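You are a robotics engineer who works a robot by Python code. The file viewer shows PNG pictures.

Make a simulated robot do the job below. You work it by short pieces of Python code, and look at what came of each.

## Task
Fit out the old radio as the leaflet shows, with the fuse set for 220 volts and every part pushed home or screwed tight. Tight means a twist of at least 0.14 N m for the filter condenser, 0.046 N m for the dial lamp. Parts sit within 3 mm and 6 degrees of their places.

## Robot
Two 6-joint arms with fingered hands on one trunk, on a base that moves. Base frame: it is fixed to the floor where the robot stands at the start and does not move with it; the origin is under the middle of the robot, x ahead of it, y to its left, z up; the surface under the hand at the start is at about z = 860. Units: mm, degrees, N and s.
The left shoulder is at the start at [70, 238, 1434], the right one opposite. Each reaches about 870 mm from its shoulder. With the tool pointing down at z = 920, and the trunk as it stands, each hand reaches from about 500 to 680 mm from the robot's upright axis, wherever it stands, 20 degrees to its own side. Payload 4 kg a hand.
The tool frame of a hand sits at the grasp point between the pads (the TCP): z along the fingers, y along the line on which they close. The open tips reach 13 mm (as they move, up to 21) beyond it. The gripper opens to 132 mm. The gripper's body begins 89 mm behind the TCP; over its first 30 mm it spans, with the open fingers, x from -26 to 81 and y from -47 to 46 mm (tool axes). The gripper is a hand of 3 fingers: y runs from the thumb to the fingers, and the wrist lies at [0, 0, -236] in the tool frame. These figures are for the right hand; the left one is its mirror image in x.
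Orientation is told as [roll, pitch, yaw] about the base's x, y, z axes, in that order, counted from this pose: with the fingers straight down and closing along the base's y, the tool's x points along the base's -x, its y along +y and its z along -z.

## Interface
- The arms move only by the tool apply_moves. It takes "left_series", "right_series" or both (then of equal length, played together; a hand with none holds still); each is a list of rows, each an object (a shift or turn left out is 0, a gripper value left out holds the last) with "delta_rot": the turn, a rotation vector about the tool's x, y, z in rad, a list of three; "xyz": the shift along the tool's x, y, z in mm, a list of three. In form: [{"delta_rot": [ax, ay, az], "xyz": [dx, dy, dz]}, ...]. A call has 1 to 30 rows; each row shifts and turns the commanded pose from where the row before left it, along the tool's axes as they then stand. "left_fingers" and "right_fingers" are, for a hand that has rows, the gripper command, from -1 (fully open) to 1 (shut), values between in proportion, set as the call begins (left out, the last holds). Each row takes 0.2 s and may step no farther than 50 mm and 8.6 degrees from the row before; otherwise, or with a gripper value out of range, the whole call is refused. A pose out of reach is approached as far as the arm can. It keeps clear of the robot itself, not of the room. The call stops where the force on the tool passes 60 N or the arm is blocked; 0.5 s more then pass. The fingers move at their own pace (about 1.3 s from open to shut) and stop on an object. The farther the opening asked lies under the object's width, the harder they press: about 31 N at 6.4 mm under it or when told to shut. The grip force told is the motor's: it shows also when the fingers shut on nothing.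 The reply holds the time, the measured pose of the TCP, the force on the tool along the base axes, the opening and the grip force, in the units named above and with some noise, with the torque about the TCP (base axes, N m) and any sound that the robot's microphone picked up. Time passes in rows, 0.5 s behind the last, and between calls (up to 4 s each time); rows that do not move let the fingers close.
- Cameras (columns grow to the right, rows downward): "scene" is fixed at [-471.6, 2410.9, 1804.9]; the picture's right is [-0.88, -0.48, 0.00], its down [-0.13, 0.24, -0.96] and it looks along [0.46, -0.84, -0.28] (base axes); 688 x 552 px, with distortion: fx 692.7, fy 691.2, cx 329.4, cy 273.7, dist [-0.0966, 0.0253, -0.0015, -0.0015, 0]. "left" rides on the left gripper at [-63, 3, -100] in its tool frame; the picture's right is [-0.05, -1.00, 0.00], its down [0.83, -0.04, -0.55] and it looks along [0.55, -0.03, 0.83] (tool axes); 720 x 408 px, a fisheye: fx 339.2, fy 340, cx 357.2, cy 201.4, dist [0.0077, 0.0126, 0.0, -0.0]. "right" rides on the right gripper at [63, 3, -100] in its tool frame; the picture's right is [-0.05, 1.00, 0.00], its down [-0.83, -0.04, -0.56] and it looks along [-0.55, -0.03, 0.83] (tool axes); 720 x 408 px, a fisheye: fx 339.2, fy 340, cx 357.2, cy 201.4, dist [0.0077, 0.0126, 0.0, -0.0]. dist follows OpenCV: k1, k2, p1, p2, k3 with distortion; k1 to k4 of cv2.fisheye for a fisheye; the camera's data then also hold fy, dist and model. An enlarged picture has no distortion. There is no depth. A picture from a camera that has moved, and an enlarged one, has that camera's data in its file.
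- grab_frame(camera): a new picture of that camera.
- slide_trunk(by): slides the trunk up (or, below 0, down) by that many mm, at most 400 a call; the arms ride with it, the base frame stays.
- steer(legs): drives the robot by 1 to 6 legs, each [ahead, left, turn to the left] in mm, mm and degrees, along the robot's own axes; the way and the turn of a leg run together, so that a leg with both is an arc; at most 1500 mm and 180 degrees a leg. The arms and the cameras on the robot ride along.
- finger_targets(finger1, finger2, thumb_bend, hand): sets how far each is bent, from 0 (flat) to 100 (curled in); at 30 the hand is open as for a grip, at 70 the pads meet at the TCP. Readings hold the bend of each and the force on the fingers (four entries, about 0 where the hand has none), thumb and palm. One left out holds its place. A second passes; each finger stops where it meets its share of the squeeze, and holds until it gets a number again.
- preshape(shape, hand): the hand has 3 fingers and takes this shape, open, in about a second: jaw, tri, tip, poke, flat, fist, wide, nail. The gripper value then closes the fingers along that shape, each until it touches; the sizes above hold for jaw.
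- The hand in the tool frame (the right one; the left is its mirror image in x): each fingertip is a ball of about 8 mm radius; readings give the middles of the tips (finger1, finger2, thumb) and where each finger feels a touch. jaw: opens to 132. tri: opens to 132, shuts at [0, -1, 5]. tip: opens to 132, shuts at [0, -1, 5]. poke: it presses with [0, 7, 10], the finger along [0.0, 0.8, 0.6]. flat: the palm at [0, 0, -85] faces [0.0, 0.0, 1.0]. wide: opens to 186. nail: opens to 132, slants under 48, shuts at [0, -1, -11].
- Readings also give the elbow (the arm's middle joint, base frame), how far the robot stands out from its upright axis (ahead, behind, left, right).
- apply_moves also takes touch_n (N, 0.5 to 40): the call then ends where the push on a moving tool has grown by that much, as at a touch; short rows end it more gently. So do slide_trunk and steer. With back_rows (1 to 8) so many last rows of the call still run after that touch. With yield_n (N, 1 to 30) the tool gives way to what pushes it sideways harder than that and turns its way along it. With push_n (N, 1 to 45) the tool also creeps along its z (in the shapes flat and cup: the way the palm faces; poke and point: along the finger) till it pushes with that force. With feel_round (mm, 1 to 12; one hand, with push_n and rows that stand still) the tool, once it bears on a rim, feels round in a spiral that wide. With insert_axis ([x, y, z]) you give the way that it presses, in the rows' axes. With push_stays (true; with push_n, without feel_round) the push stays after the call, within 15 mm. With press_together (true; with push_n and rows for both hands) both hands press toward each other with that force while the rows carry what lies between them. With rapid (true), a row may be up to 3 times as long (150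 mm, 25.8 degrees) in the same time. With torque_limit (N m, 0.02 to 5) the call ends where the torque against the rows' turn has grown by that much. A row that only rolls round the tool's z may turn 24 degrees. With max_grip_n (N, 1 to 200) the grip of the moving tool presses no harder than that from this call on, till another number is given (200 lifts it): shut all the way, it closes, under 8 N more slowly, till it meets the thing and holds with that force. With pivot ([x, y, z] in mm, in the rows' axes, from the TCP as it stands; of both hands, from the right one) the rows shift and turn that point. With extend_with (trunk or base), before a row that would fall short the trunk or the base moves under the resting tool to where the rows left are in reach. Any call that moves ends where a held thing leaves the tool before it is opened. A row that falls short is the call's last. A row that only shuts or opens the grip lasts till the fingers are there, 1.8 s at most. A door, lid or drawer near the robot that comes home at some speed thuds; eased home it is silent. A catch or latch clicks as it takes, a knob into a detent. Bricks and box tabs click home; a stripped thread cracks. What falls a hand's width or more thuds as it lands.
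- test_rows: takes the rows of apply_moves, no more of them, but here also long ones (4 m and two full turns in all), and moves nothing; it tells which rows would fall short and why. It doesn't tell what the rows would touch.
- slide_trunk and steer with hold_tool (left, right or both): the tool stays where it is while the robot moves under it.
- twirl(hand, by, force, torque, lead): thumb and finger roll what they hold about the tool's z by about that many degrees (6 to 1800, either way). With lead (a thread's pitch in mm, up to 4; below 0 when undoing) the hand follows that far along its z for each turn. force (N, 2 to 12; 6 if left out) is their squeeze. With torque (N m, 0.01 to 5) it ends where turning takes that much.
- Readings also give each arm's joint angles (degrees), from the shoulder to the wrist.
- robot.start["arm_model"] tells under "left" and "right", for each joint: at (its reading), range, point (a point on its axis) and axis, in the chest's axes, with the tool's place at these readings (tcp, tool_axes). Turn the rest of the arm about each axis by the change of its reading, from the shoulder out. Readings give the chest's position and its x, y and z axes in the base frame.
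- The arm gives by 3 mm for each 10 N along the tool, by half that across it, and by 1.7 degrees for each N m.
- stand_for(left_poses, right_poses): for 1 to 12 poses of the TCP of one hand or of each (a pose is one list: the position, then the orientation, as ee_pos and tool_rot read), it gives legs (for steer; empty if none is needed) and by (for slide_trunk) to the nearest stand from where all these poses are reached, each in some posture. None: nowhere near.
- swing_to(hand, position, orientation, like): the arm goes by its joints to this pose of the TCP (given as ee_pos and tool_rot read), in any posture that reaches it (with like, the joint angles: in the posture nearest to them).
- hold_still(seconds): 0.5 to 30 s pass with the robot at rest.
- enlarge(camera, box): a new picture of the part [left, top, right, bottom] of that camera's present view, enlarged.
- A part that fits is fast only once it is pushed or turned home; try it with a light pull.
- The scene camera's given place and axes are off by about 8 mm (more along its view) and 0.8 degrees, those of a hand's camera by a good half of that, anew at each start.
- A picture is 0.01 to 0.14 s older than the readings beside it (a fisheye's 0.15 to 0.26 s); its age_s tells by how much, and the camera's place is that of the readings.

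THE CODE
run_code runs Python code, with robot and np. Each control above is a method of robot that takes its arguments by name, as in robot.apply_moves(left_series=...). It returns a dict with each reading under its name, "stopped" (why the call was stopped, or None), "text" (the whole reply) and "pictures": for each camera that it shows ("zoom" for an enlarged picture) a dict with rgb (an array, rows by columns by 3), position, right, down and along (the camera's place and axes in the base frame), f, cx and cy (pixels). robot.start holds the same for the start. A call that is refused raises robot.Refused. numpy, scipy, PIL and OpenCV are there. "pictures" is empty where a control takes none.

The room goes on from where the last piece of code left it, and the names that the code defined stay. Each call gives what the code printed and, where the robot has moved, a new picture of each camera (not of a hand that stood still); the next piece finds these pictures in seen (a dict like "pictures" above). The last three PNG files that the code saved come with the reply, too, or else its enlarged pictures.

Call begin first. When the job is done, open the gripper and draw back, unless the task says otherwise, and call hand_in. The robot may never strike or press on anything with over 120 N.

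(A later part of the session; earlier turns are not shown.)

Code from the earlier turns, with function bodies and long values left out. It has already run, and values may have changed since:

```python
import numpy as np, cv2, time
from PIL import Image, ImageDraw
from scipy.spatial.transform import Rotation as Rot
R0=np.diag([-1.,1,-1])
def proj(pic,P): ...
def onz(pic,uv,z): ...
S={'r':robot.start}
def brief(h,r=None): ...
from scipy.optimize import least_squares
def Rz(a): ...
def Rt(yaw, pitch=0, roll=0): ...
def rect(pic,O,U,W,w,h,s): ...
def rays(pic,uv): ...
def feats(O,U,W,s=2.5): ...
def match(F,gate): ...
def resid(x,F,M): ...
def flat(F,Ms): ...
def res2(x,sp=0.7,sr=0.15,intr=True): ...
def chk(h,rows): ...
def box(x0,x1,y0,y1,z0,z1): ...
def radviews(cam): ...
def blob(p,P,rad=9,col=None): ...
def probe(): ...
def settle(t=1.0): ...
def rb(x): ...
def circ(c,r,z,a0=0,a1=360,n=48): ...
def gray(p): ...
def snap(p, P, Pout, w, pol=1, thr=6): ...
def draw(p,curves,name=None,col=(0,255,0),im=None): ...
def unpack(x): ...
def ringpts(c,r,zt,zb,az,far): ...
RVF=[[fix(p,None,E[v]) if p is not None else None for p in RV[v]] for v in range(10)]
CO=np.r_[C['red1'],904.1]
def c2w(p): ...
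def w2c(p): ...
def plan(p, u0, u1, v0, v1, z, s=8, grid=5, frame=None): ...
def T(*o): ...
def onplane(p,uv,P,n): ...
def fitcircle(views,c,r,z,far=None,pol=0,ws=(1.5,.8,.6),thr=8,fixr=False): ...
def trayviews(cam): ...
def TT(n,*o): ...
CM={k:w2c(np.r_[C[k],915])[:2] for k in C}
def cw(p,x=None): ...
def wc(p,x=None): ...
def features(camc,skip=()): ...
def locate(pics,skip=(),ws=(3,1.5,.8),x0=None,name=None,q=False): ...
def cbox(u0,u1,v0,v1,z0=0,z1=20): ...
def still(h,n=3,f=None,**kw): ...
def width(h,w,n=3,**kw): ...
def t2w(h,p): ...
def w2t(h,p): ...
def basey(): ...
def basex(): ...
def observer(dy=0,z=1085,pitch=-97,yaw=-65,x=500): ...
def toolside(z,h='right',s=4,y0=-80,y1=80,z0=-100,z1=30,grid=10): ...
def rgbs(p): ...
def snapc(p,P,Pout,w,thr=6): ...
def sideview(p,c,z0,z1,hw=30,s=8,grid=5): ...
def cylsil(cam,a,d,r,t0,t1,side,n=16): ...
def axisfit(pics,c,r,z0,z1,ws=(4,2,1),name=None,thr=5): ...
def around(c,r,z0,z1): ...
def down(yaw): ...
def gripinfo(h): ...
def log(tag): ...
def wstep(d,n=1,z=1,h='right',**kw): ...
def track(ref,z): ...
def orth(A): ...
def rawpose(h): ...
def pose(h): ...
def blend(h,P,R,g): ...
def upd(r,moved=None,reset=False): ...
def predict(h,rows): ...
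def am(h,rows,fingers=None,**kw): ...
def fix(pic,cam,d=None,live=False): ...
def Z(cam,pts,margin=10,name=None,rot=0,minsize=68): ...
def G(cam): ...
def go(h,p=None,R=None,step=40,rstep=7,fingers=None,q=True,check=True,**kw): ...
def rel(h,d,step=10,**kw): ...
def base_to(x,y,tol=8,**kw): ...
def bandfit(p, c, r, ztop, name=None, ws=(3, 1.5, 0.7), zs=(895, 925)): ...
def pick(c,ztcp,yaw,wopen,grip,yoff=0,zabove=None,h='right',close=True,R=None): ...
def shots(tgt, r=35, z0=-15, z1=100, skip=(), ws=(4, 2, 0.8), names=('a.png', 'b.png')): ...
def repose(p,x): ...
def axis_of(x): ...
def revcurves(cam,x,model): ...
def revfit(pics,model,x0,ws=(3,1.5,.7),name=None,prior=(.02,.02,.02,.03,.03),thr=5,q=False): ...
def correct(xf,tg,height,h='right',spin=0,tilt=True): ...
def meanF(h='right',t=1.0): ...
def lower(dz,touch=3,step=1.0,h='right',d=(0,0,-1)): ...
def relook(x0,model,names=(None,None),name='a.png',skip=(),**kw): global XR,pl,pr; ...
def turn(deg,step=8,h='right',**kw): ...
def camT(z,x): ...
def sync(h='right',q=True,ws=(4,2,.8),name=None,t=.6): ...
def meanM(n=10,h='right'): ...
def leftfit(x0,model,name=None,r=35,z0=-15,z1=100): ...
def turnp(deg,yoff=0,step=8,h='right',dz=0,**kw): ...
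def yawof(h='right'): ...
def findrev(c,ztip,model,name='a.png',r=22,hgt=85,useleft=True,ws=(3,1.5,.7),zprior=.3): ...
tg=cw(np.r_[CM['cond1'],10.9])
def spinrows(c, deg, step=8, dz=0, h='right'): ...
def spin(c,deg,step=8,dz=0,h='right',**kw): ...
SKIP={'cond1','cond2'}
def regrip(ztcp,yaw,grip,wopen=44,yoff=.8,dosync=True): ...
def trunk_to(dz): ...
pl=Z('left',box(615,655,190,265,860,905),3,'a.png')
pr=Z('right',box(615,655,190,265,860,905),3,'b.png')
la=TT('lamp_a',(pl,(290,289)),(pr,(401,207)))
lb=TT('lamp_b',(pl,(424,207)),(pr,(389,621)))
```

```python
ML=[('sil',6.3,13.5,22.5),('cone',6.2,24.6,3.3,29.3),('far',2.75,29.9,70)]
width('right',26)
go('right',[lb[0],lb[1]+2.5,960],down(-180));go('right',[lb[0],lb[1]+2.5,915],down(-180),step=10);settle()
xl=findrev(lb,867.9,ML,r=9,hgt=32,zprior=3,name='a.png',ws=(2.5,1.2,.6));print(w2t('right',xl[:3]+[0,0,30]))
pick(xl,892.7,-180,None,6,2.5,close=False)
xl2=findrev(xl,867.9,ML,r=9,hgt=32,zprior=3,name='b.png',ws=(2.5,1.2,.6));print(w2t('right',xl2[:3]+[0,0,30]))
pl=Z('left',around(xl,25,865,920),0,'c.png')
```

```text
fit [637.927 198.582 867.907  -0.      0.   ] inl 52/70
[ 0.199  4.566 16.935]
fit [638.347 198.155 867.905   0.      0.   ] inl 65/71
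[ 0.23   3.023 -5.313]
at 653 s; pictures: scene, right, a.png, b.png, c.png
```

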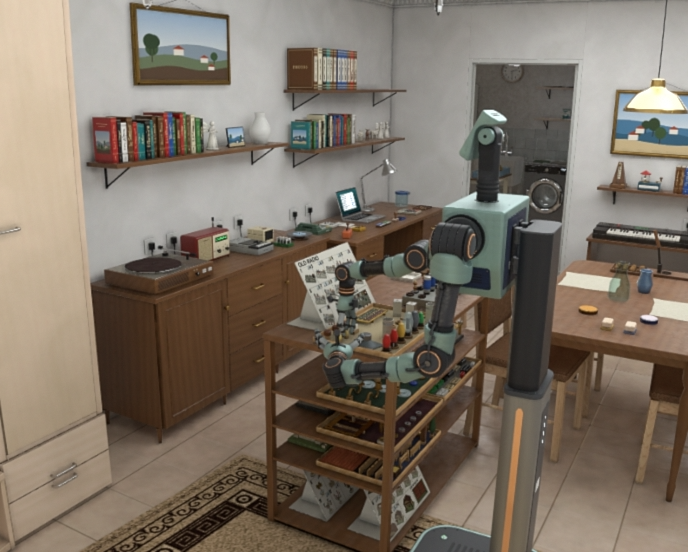

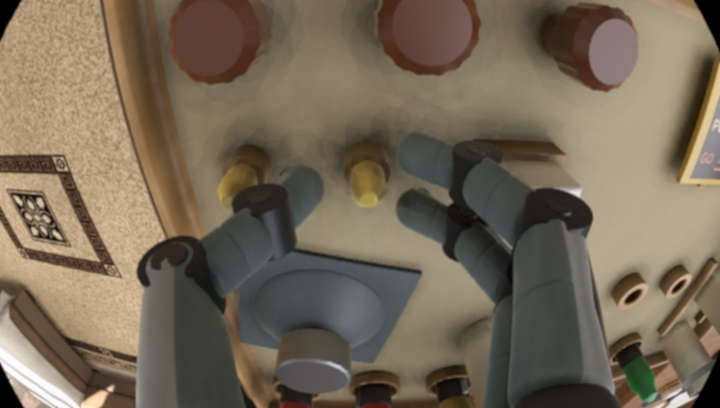

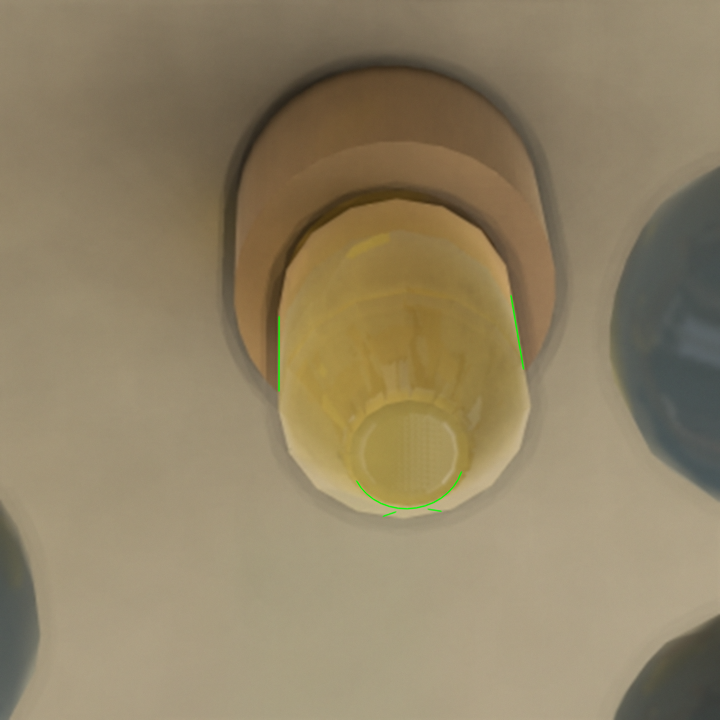

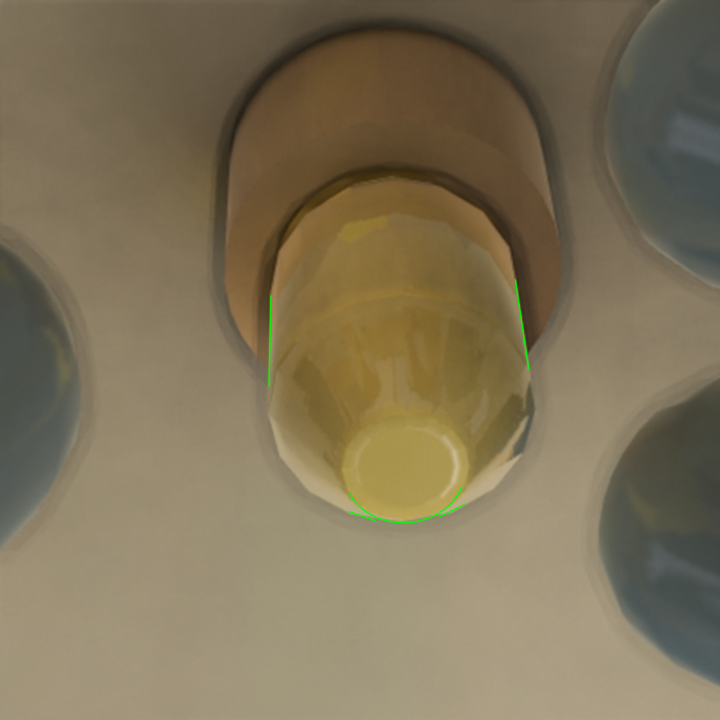

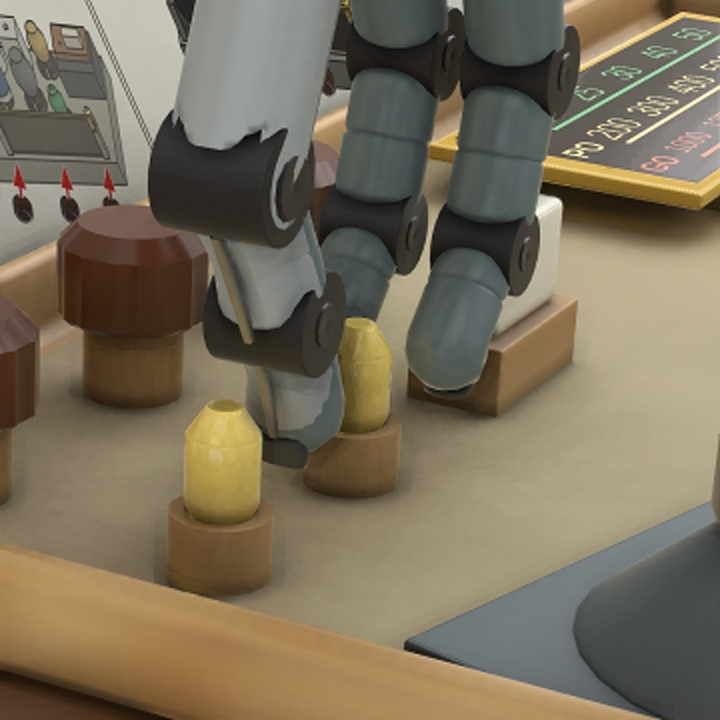

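```python
still('right',8,1.0,max_grip_n=6);still('right',4);brief('right');gripinfo('right')
settle(.5);pr0=Z('right',around(xl,14,865,905),3)
rel('right',[0,0,16],step=2);gripinfo('right');rel('right',[0,0,70],step=10);go('right',None,down(-90));settle()
P=pose('right')[0]
pr=Z('right',around(P,14,P[2]-28,P[2]+10),3);pl=Z('left',around(P,25,P[2]-35,P[2]+15),0,'b.png')
Image.fromarray(np.hstack([pr0['rgb'],pr['rgb']])).save('a.png');gripinfo('right')
Image.fromarray(toolside(pl,s=14,y0=-25,y1=25,z0=-15,z1=35,grid=2)).save('c.png')
```

```text
right pos [638.6, 201.8, 892.3] rot [0.0, 0.1, 180.0] F [0.5, 1.2, -0.7] M [0.02, 0.0, 0.02] w 2.4 g 6.0 stop: None
   >> right joints allow a turn about the tool's z of: [80.0, -250.0]
w 2.4 g 6.0 ff [1.9, 3.7, 0.1, 0.0, 5.4, 0.0] tips [[11.6, 6.9, 5.4], [-12.2, 11.9, 4.4], [0.2, -8.3, 4.0]]
w 2.2 g 4.2 ff [1.7, 3.8, 0.1, 0.1, 3.9, 0.0] tips [[12.0, 7.8, 5.1], [-12.2, 11.9, 4.4], [0.4, -9.5, 4.6]]
w 2.2 g 3.9 ff [1.9, 3.8, 0.0, 0.0, 3.9, 0.0] tips [[12.0, 7.8, 5.1], [-12.2, 11.9, 4.4], [0.4, -9.5, 4.6]]
at 665 s; pictures: scene, right, b.png, a.png, c.png
```

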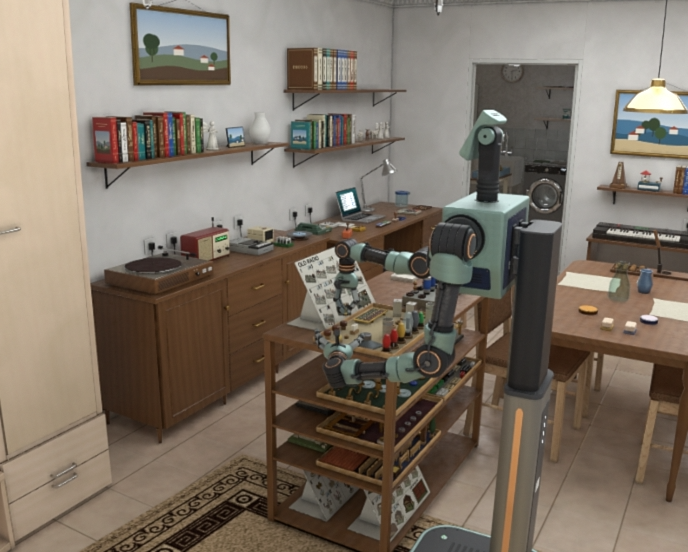

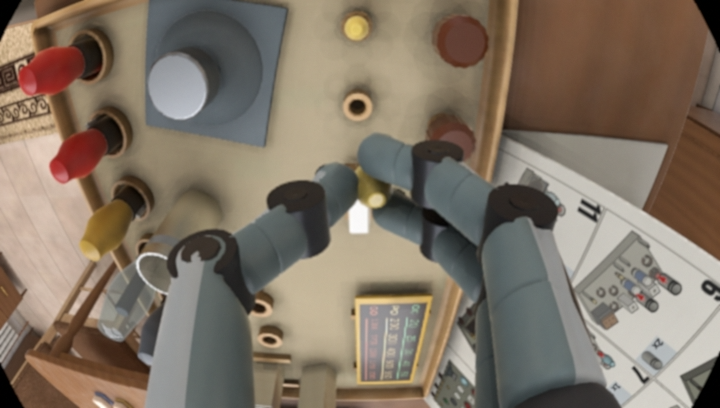

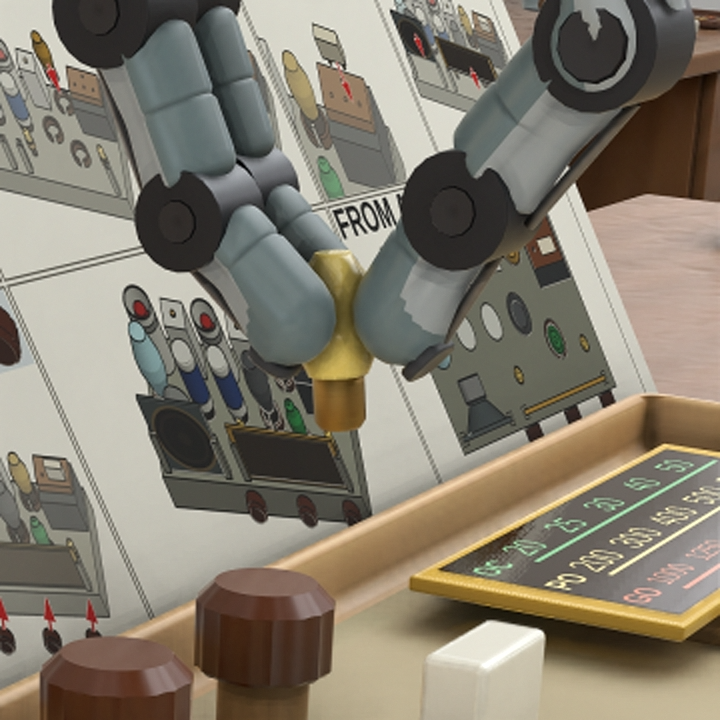

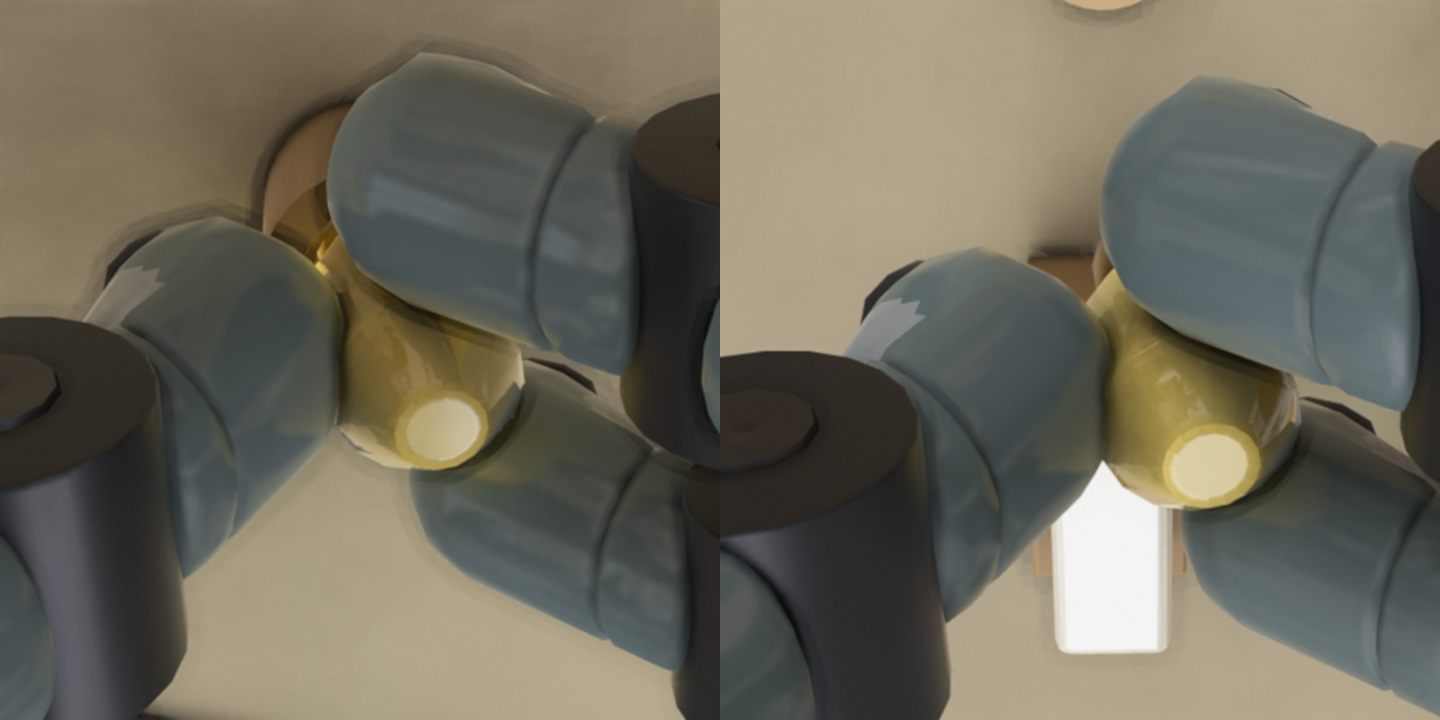

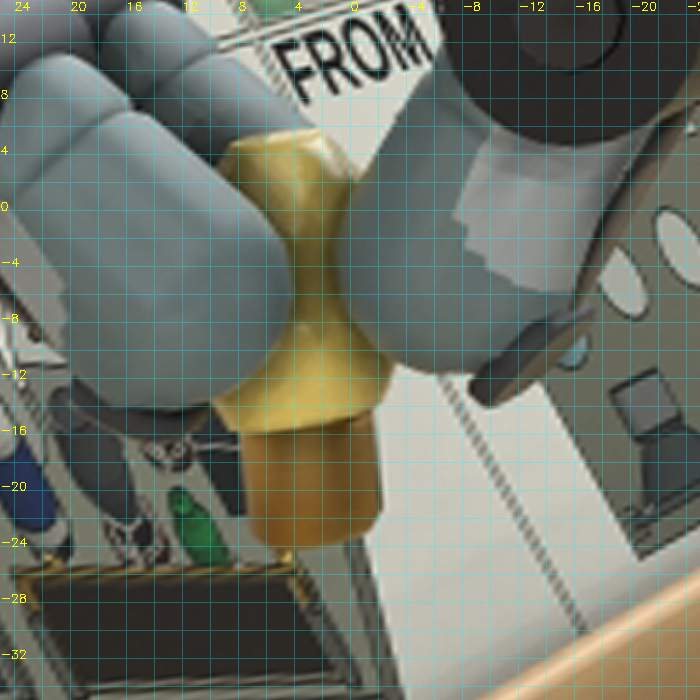

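```python
def toU(p,P,R):
    A=R@R0;q=dict(p);q['position']=(p['position']-P)@A
    for k in ('right','down','along'): q[k]=p[k]@A
    return q
def handviews(yaws,z0,z1,r,h='right'):
    P0_,R_=pose(h);out=[]
    for y in yaws:
        turn(yawof()-y,step=15);still(h,2);settle(.5);P,R=pose(h)
        p=Z('left',around(P0_,r,P0_[2]+z0,P0_[2]+z1),0);out.append((toU(p,P0_,R),R@R0))
    pr=Z('right',t2w(h,box(-r,r,-r,r,-z1,-z0)),0)
    return out,toU(pr,*pose(h))
go('right',[620,260,1050],down(-90))
HV,HR=handviews([-90,-135,-180,-240,-45,0,60],-32,12,20)
Image.fromarray(np.vstack([np.hstack([sideview(p,[0,3],-30,12,18,10,2) for p,A in HV[:4]]),np.hstack([sideview(p,[0,3],-30,12,18,10,2) for p,A in HV[3:]])])).save('a.png');gripinfo('right')
```

```text
w 0.2 g 4.8 ff [2.2, 3.8, 0.0, 0.0, 3.4, 0.0] tips [[11.8, 8.2, 5.0], [-11.8, 12.2, 4.9], [0.1, -8.1, 3.0]]
at 683 s; pictures: scene, right, a.png
```

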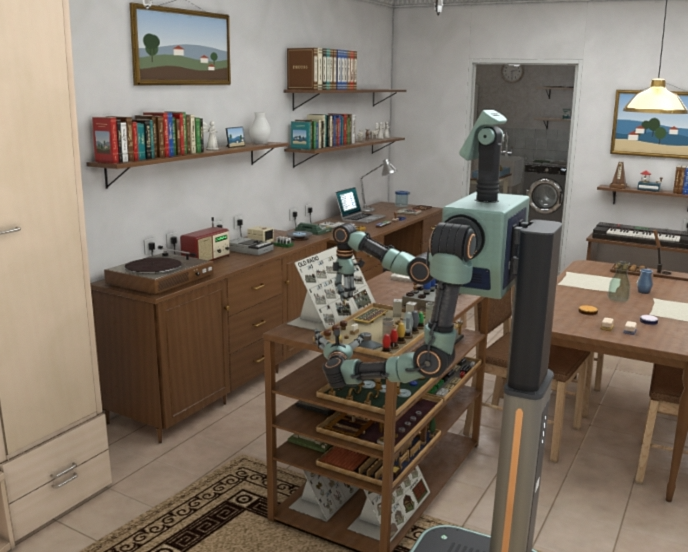

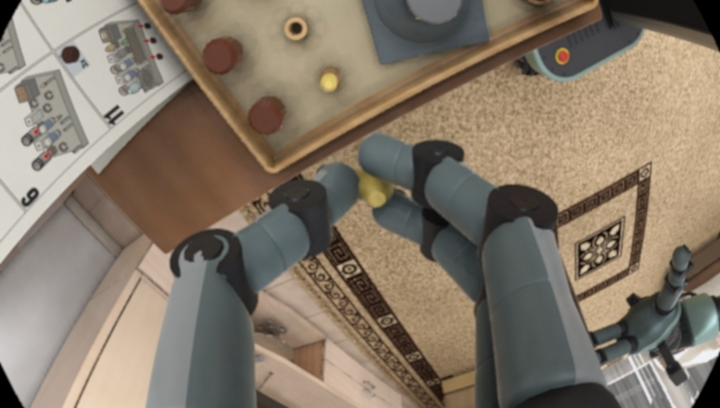

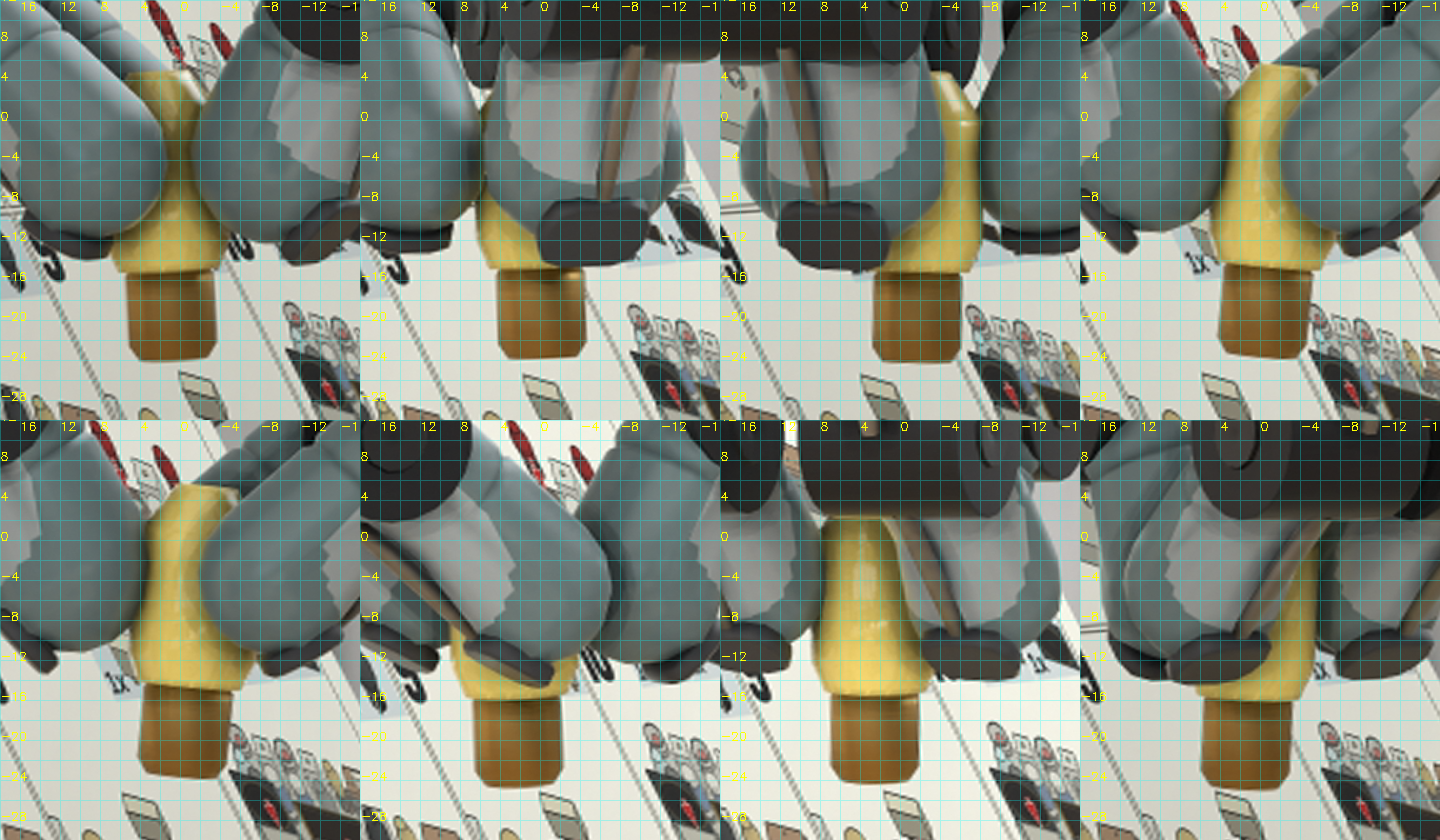

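```python
def handfit(HV,HR,mL,mR,x0,ws=(2.5,1.2,.6),name=None,thr=6):
    x=np.r_[x0,0,0,0.];x0=x.copy()
    def pics(x):
        out=[]
        for p,A in HV:
            q=dict(p);q['position']=p['position']+x[5:8]@A;out.append((q,mL))
        if mR: out.append((HR,mR))
        return out
    for p,A in HV: rgbs(p)
    for w in ws:
        ms=[[snapc(p,P,Po,w,thr) for P,Po in revcurves(p['position'],x,m)] for p,m in pics(x)]
        def f(x): return np.concatenate([(((proj(p,P)-uv)*n).sum(1)/sc)[ok] for (p,m),mm in zip(pics(x),ms) for (P,Po),(uv,n,ok,sc) in zip(revcurves(p['position'],x,m),mm)]+[(x-x0)*np.r_[.02,.02,.02,.02,.02,.1,.1,.3]])
        s=least_squares(f,x,loss='cauchy',f_scale=max(w/3,.3));x=s.x
    print('in hand (U frame)',x[:5],'cam offset',x[5:],'med',np.median(np.abs(s.fun)).round(2))
    if name:
        ims=[cv2.resize(draw(p,[P for P,Po in revcurves(p['position'],x,m)]),(360,360),interpolation=cv2.INTER_AREA) for p,m in pics(x)]
        while len(ims)%4: ims.append(ims[0]*0)
        Image.fromarray(np.vstack([np.hstack(ims[i:i+4]) for i in range(0,len(ims),4)])).save(name)
    return x[:5]
MLb=[('sil',4.5,1.8,8),('near',3.3,0,50)]
MLt=[('far',2.75,29,170)]
xh=handfit(HV,HR,MLb,MLt,[1,3,-24,0,3],name='a.png')
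draw(HR,[P for P,Po in revcurves(HR['position'],xh,MLt+[('sil',6.3,12,23)])],'b.png');
```

```text
in hand (U frame) [  1.655   3.7   -26.307  -0.712   4.329] cam offset [-2.276  3.366 -1.905] med 0.13
at 683 s; pictures: a.png, b.png
```

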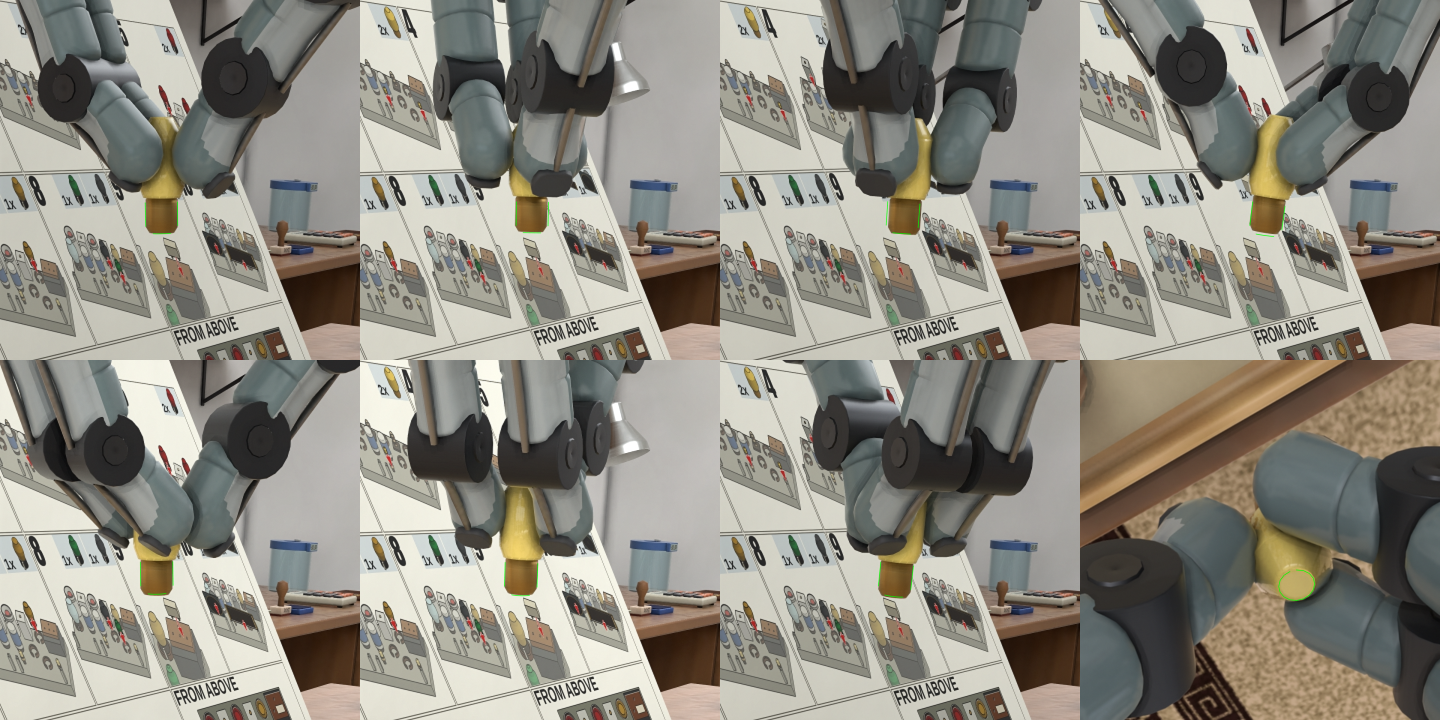

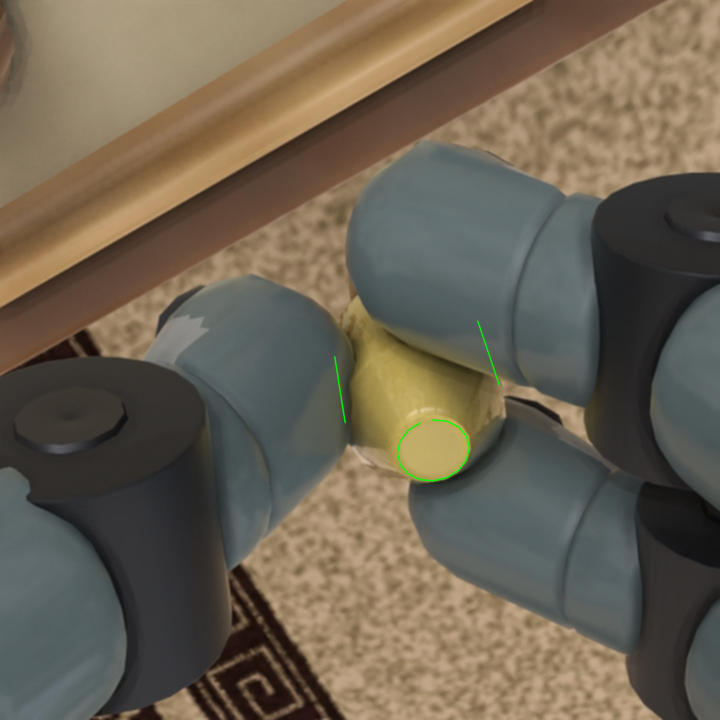

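```python
p=RVF[2][4];print('trafo front',w2c(onz(p,(520,81),CO[2])),'left',w2c(onz(RVF[2][5],(340,500),CO[2])))
p=RVF[8][4];print('trafo top corners',T((RVF[8][4],(445,672)),(RVF[2][5],(372,562))))
for uv in [(392,141),(392,442)]: print('plate',w2c(onz(RVF[2][5],uv,CO[2]+60.7)))
def handpts(w):
    I=lambda a:np.interp(w,[0,12,32,50,132],a)
    f=np.array([[I([8,14,24.5,33.5,74]),4.7],[I([26,31.5,40.5,48.5,80]),I([-7.5,-8,-9,-11,-16])],[I([41,45,51,55.5,68]),I([-40,-41,-43.5,-46,-55])],[31,-92]])
    t=np.array([[-I([9,15,25,34,75]),3.5],[-I([20,25,33.5,41,76]),I([-14.5,-15,-16,-16,-19])],[-I([42,45.5,52,56,68]),I([-42,-43,-45,-47,-56])],[-29,-92]])
    P=[]
    for ch,xs in ((f,(12.2,-12.2)),(t,(0,))):
        for x in xs:
            for i in range(3):
                for s_ in np.linspace(0,1,9)[:-1]:
                    y,z=ch[i]*(1-s_)+ch[i+1]*s_;P.append([x,y,z,9 if i==0 else 9.5])
            for j in (1,2):
                for dx in (-4,4): P.append([x+dx,ch[j][0],ch[j][1],9.3])
    for y in (-25,0,25):
        for z in (-112,-135): P.append([0,y,z,25])
    P+=[[66,0,-100,16],[45,0,-112,18]]
    return np.array(P)
OB={'post1':('box',-137,-126.4,12,21,50),'post2':('box',-137,-126.4,-81.2,-72,50),'post3':('box',-137,-126.4,-111.5,-102.4,50),'post4':('box',-137,-126.4,-288.4,-279.4,50),
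'trafo':('box',-44,22,-298,-226,50),'plate':('box',-26,19,-296,-232,60.7),'coil1':('cyl',0,-50.9,10,52),'coil2':('cyl',0,-152.6,10,52),
'cond1':('cyl',-53.9,-57.8,16.2,82),'cond2':('cyl',-53.9,-111.7,16.2,82),'deck':('box',-142,26,-301,26,0)}
def clearance(P,R,w,skip=(),h='right'):
    H=handpts(w)
    if h=='left': H=H*[-1,1,1,1]
    X=wc(H[:,:3]@R.T+P);best=(1e9,'')
    for k,o in OB.items():
        if k in skip: continue
        if o[0]=='box': dx=np.maximum(0,np.maximum(o[1]-X[:,0],X[:,0]-o[2]));dy=np.maximum(0,np.maximum(o[3]-X[:,1],X[:,1]-o[4]));dh=np.hypot(dx,dy)
        else: dh=np.maximum(0,np.hypot(X[:,0]-o[1],X[:,1]-o[2])-o[3])
        d=(np.hypot(dh,np.maximum(0,X[:,2]-o[-1]))-H[:,3]).min()
        if d<best[0]: best=(round(float(d),1),k)
    return best
def scan(c,ztcp,w,yoff=0,skip=(),step=10):
    print(' '.join('%d:%s%s'%(y,*[str(v)[:5] for v in clearance(cw([c[0],c[1],ztcp])-down(y)@[0,yoff,0],down(y),w,skip)]) for y in range(-260,81,step)))
for k in ('lamp1','lamp2'): print(k);scan(CM[k],25.8-8+25.5,18,3.5)
```

```text
trafo front [ -41.344 -262.255    0.   ] left [ -19.701 -229.791    0.   ]
trafo top corners (array([ -40.182, -230.803,   45.893]), [0.2, 0.2])
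plate [  19.497 -232.694   60.7  ]
plate [ -25.086 -232.454   60.7  ]
lamp1
-260:-9.5cond2 -250:-9.5cond2 -240:-8.6cond2 -230:-1.9cond2 -220:2.9cond2 -210:4.6cond1 -200:8.2cond1 -190:14.6cond1 -180:14.0post2 -170:10.2post3 -160:5.6post3 -150:1.6post3 -140:-2.6post3 -130:-5.7post3 -120:-9.0cond2 -110:-9.5cond2 -100:-9.5cond2 -90:-9.5cond2 -80:-9.5cond2 -70:-9.5cond2 -60:-9.5cond2 -50:-9.5cond2 -40:-8.6cond2 -30:-4.0cond2 -20:1.7cond2 -10:5.4post3 0:2.6post3 10:-1.5post3 20:-5.9post3 30:-9.0post3 40:-9.0post3 50:-7.7post3 60:-6.2post3 70:-7.7post3 80:-9.3cond2
lamp2
-260:-7.7post4 -250:-5.1post4 -240:-7.7post4 -230:-9.0post4 -220:-7.9post4 -210:-6.3post4 -200:-1.1post4 -190:4.7post4 -180:7.9post4 -170:10.5post4 -160:13.4post4 -150:14.5trafo -140:12.0trafo -130:10.4trafo -120:9.9trafo -110:7.0post4 -100:2.7post4 -90:-1.7post4 -80:-5.7post4 -70:-5.5post4 -60:-3.5post4 -50:-0.6post4 -40:2.5post4 -30:6.7post4 -20:11.5post4 -10:16.4post4 0:17.5post4 10:14.3post4 20:11.2post4 30:8.1post4 40:5.4post4 50:2.7post4 60:-1.0post4 70:-6.7post4 80:-9.0post4
at 683 s; pictures: none, as the robot has not moved
```

```python
def partpose(xh,tip,yaw):
    # tool pose that puts the held part upright with its tip at tip
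    d=axis_of(xh);Qu=Rot.from_rotvec(np.cross(d,[0,0,1.])).as_matrix()
    A=Rz(yaw)@Qu;return np.array(tip,float)-A@xh[:3],A@R0
go('right',[560,200,1000],down(-115));trunk_to(50)
print(pose('right')[0],pose('left')[0])
base_to(0,-290)
tg=cw(np.r_[CM['lamp2'],25.8])
go('right',*partpose(xh,tg+[0,0,80],-115));sync(q=False)
go('right',*partpose(xh,tg+[0,0,12],-115),step=10);sync(q=False,name='a.png');print(clearance(*pose('right'),5))
def leftview(c,r=20,z0=-15,z1=45,name=None):
    wide=[Z('left',cbox(-140,25,-150,25),0),Z('left',cbox(-140,25,-300,-125),0)];z=Z('left',around(c,r,c[2]+z0,c[2]+z1),0)
    x=locate(wide+[z],SKIP,(4,2,.8),q=True);return repose(z,x)
def heldx(xh,h='right'):
    P,R=pose(h);A=R@R0;d=A@axis_of(xh);return np.r_[P+A@xh[:3],np.degrees(np.arctan2(d[0],d[2])),np.degrees(np.arctan2(d[1],d[2]))]
pl=leftview(tg);xw=heldx(xh);print(xw[:3]-tg,xw[3:])
draw(pl,[P for P,Po in revcurves(pl['position'],xw,MLb+MLt)]+[circ(tg,7.8,tg[2])],'b.png');
```

```text
[ 559.   199.5 1080.4] [ 499.5  524.1 1088.3]
base [-8.9, -296.7, 0.1]
chassis offset [ 0.071  0.107 -0.053  0.027  0.098 -0.044] inliers 145/152 {'amber': 29, 'grey': 18, 'green': 21, 'h110': 16, 'hC': 16, 'h220': 16, 'h130': 12, 'p4': 17}
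chassis offset [-1.371 -0.119  0.57  -0.011  0.018  0.027] inliers 100/104 {'amber': 16, 'grey': 18, 'green': 18, 'h110': 16, 'hC': 16, 'h220': 16}
(14.7, 'post4')
[ 1.558  0.085 11.309] [ 0.092 -0.125]
at 703 s; pictures: scene, right, left, a.png, b.png
```

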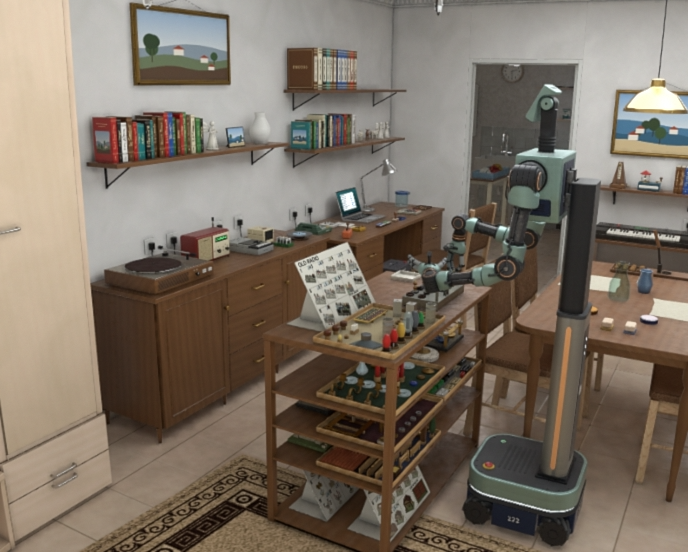

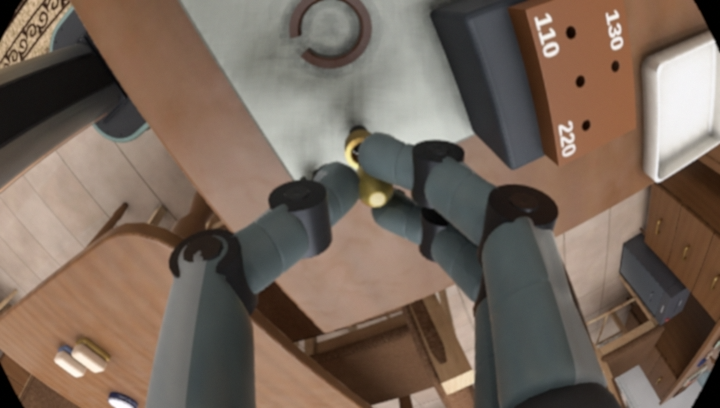

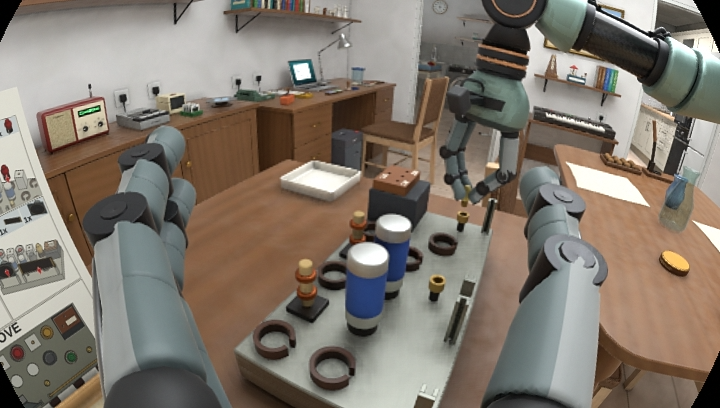

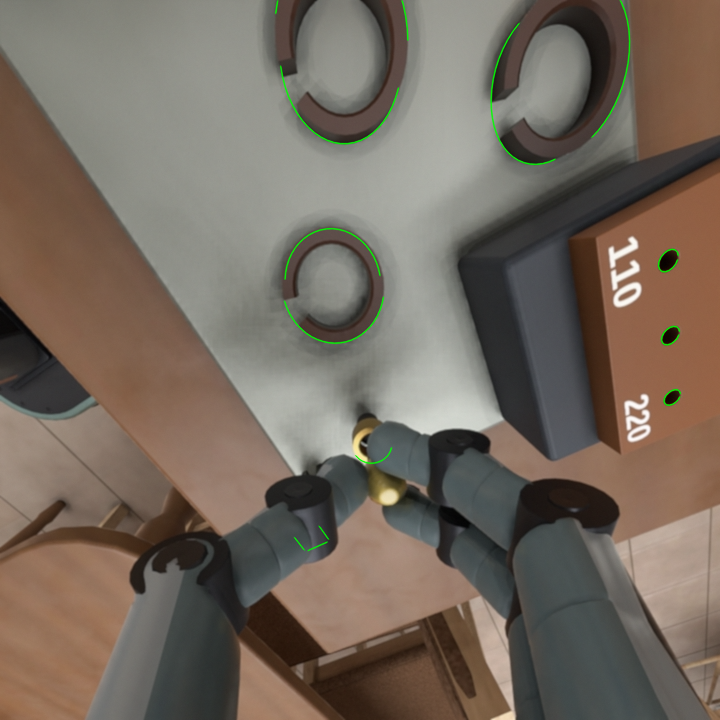

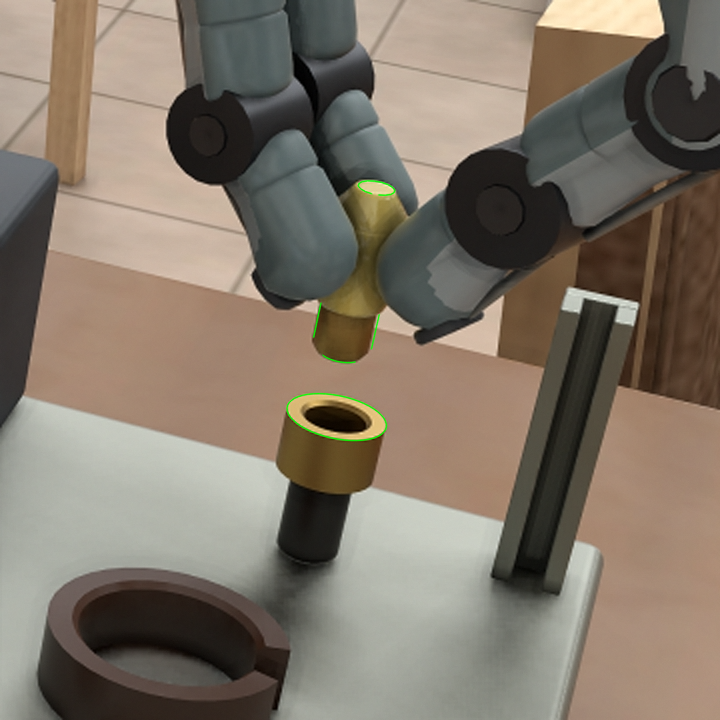

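```python
def align(xh,tip,yaw,tol=.35,n=4,step=5):
    for i in range(n):
        go('right',*partpose(xh,tip,yaw),step=step);sync();e=heldx(xh)[:3]-tip
        if np.hypot(*e[:2])<tol: break
    print('aligned',e,heldx(xh)[3:],i)
def showheld(xh,model,name='a.png',**kw):
    pl=leftview(tg,**kw);xw=heldx(xh);print('held-target',xw[:3]-tg,xw[3:])
    draw(pl,[P for P,Po in revcurves(pl['position'],xw,model)],name);return pl
align(xh,tg+[0,0,2.5],-115)
showheld(xh,MLb+MLt,'a.png')
r=lower(7,2,.7);print(meanF());sync();showheld(xh,MLb+MLt,'b.png');gripinfo('right')
```

```text
aligned [-0.028  0.061  0.666] [0.126 0.257] 3
held-target [-0.028  0.061  3.166] [0.126 0.257]
moved [-1.102 -1.7   -5.63 ] F [2.3, -2.1, 0.1] stop stopped in row 10 (right hand): the force on the tool changed by as much as was asked; the commanded pose now lies on the row's line, as far along as the tool got
right pos [470.5, -580.5, 953.4] rot [4.3, 0.5, -115.0] F [2.3, -2.1, 0.1] M [-0.01, -0.01, -0.03] w 0.6 g 4.2 stop: stopped in row 10 (right hand): the force on the tool changed by as much as was asked; the commanded pose now lies on the row's line, as far along as the tool got
   >> right joints allow a turn about the tool's z of: [140.0, -190.0] | stopped in row 10 (right hand): the force on the tool changed by as much as was asked; the commanded pose now lies on the row's line, as far along as the tool got
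[ 1.33 -0.49  0.2 ]
held-target [-0.452 -0.526 -3.476] [0.063 0.303]
w 0.5 g 3.9 ff [3.1, 4.6, 0.1, 0.0, 2.7, 0.1] tips [[11.8, 8.2, 5.0], [-11.8, 12.2, 4.9], [0.1, -8.1, 3.0]]
at 712 s; pictures: scene, right, a.png, b.png
```

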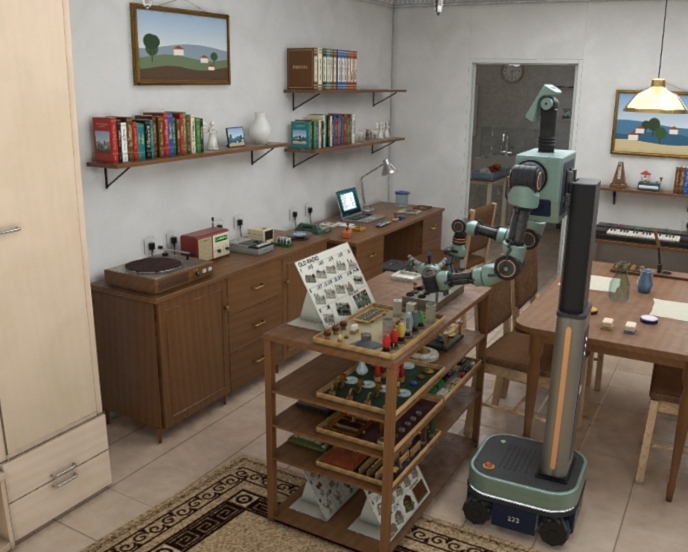

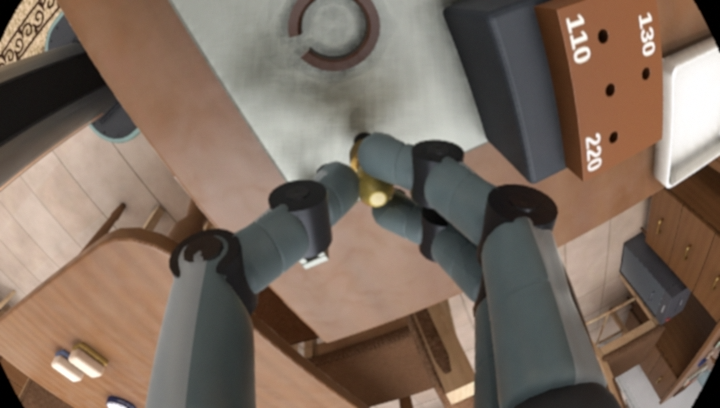

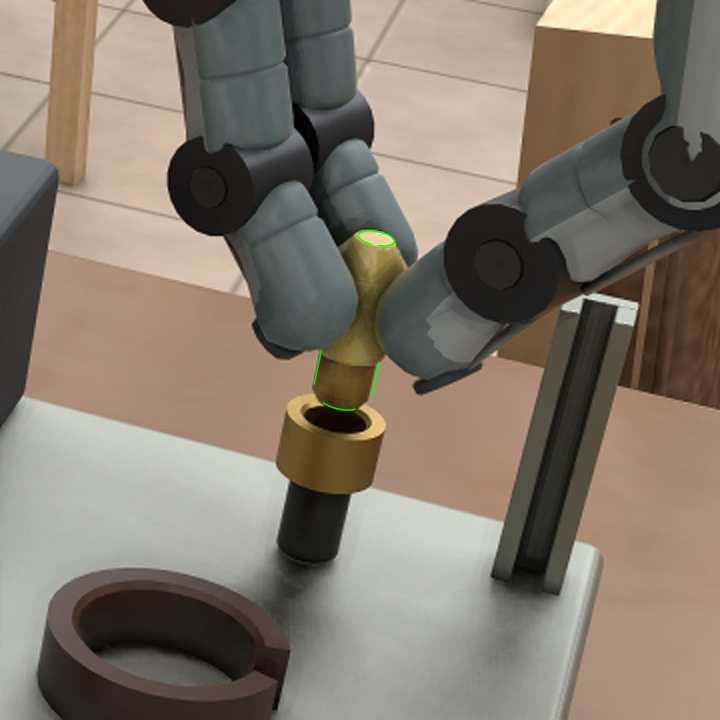

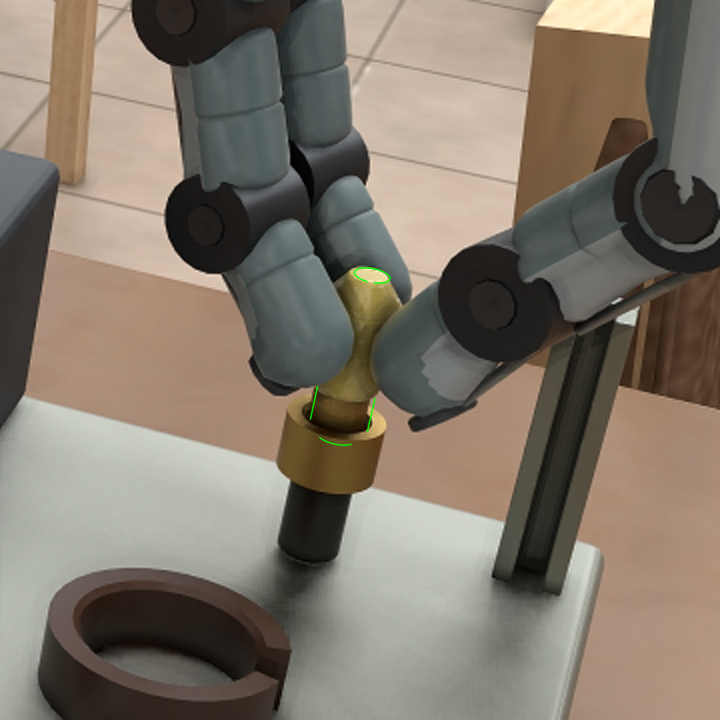

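```python
def lampz(z0,name=None):
    # height of the lamp's tip below the holder's rim, from its top seen by the right camera
    sync();p=Z('right',around(tg,9,tg[2]+z0+20,tg[2]+z0+30),0)
    x=revfit([p],MLt,np.r_[tg[:2],tg[2]+z0,0,0],ws=(1.5,.8,.4),name=name,prior=(30,30,.02,30,30),q=True)
    return x[2]-tg[2]
r=still('right',5,push_n=1.5);print(meanF());z=lampz(-3.5,'a.png');print(z)
r=spin(tg,68,5,push_n=1.5,torque_limit=.08);brief('right');print(meanM(6));gripinfo('right');z=lampz(z-.3,'b.png');print(z)
Z('left',around(tg,20,tg[2]-15,tg[2]+45),0,'c.png');
```

```text
[ 0.81 -0.48  0.83]
-2.3598230724900304
right pos [476.1, -576.2, 950.2] rot [4.1, 0.2, 177.0] F [-1.1, -0.1, 0.9] M [-0.02, 0.04, 0.04] w 3.6 g 5.8 stop: None
   >> right joints allow a turn about the tool's z of: [80.0, -260.0]
(array([0.003, 0.008, 0.007]), array([-1.188,  0.438,  0.318]))
w 3.6 g 6.4 ff [3.6, 4.6, 0.2, 0.1, 5.0, 0.0] tips [[12.0, 7.0, 4.2], [-11.7, 12.3, 4.8], [0.1, -8.1, 3.0]]
-2.7974584514242906
at 722 s; pictures: scene, right, a.png, b.png, c.png
```

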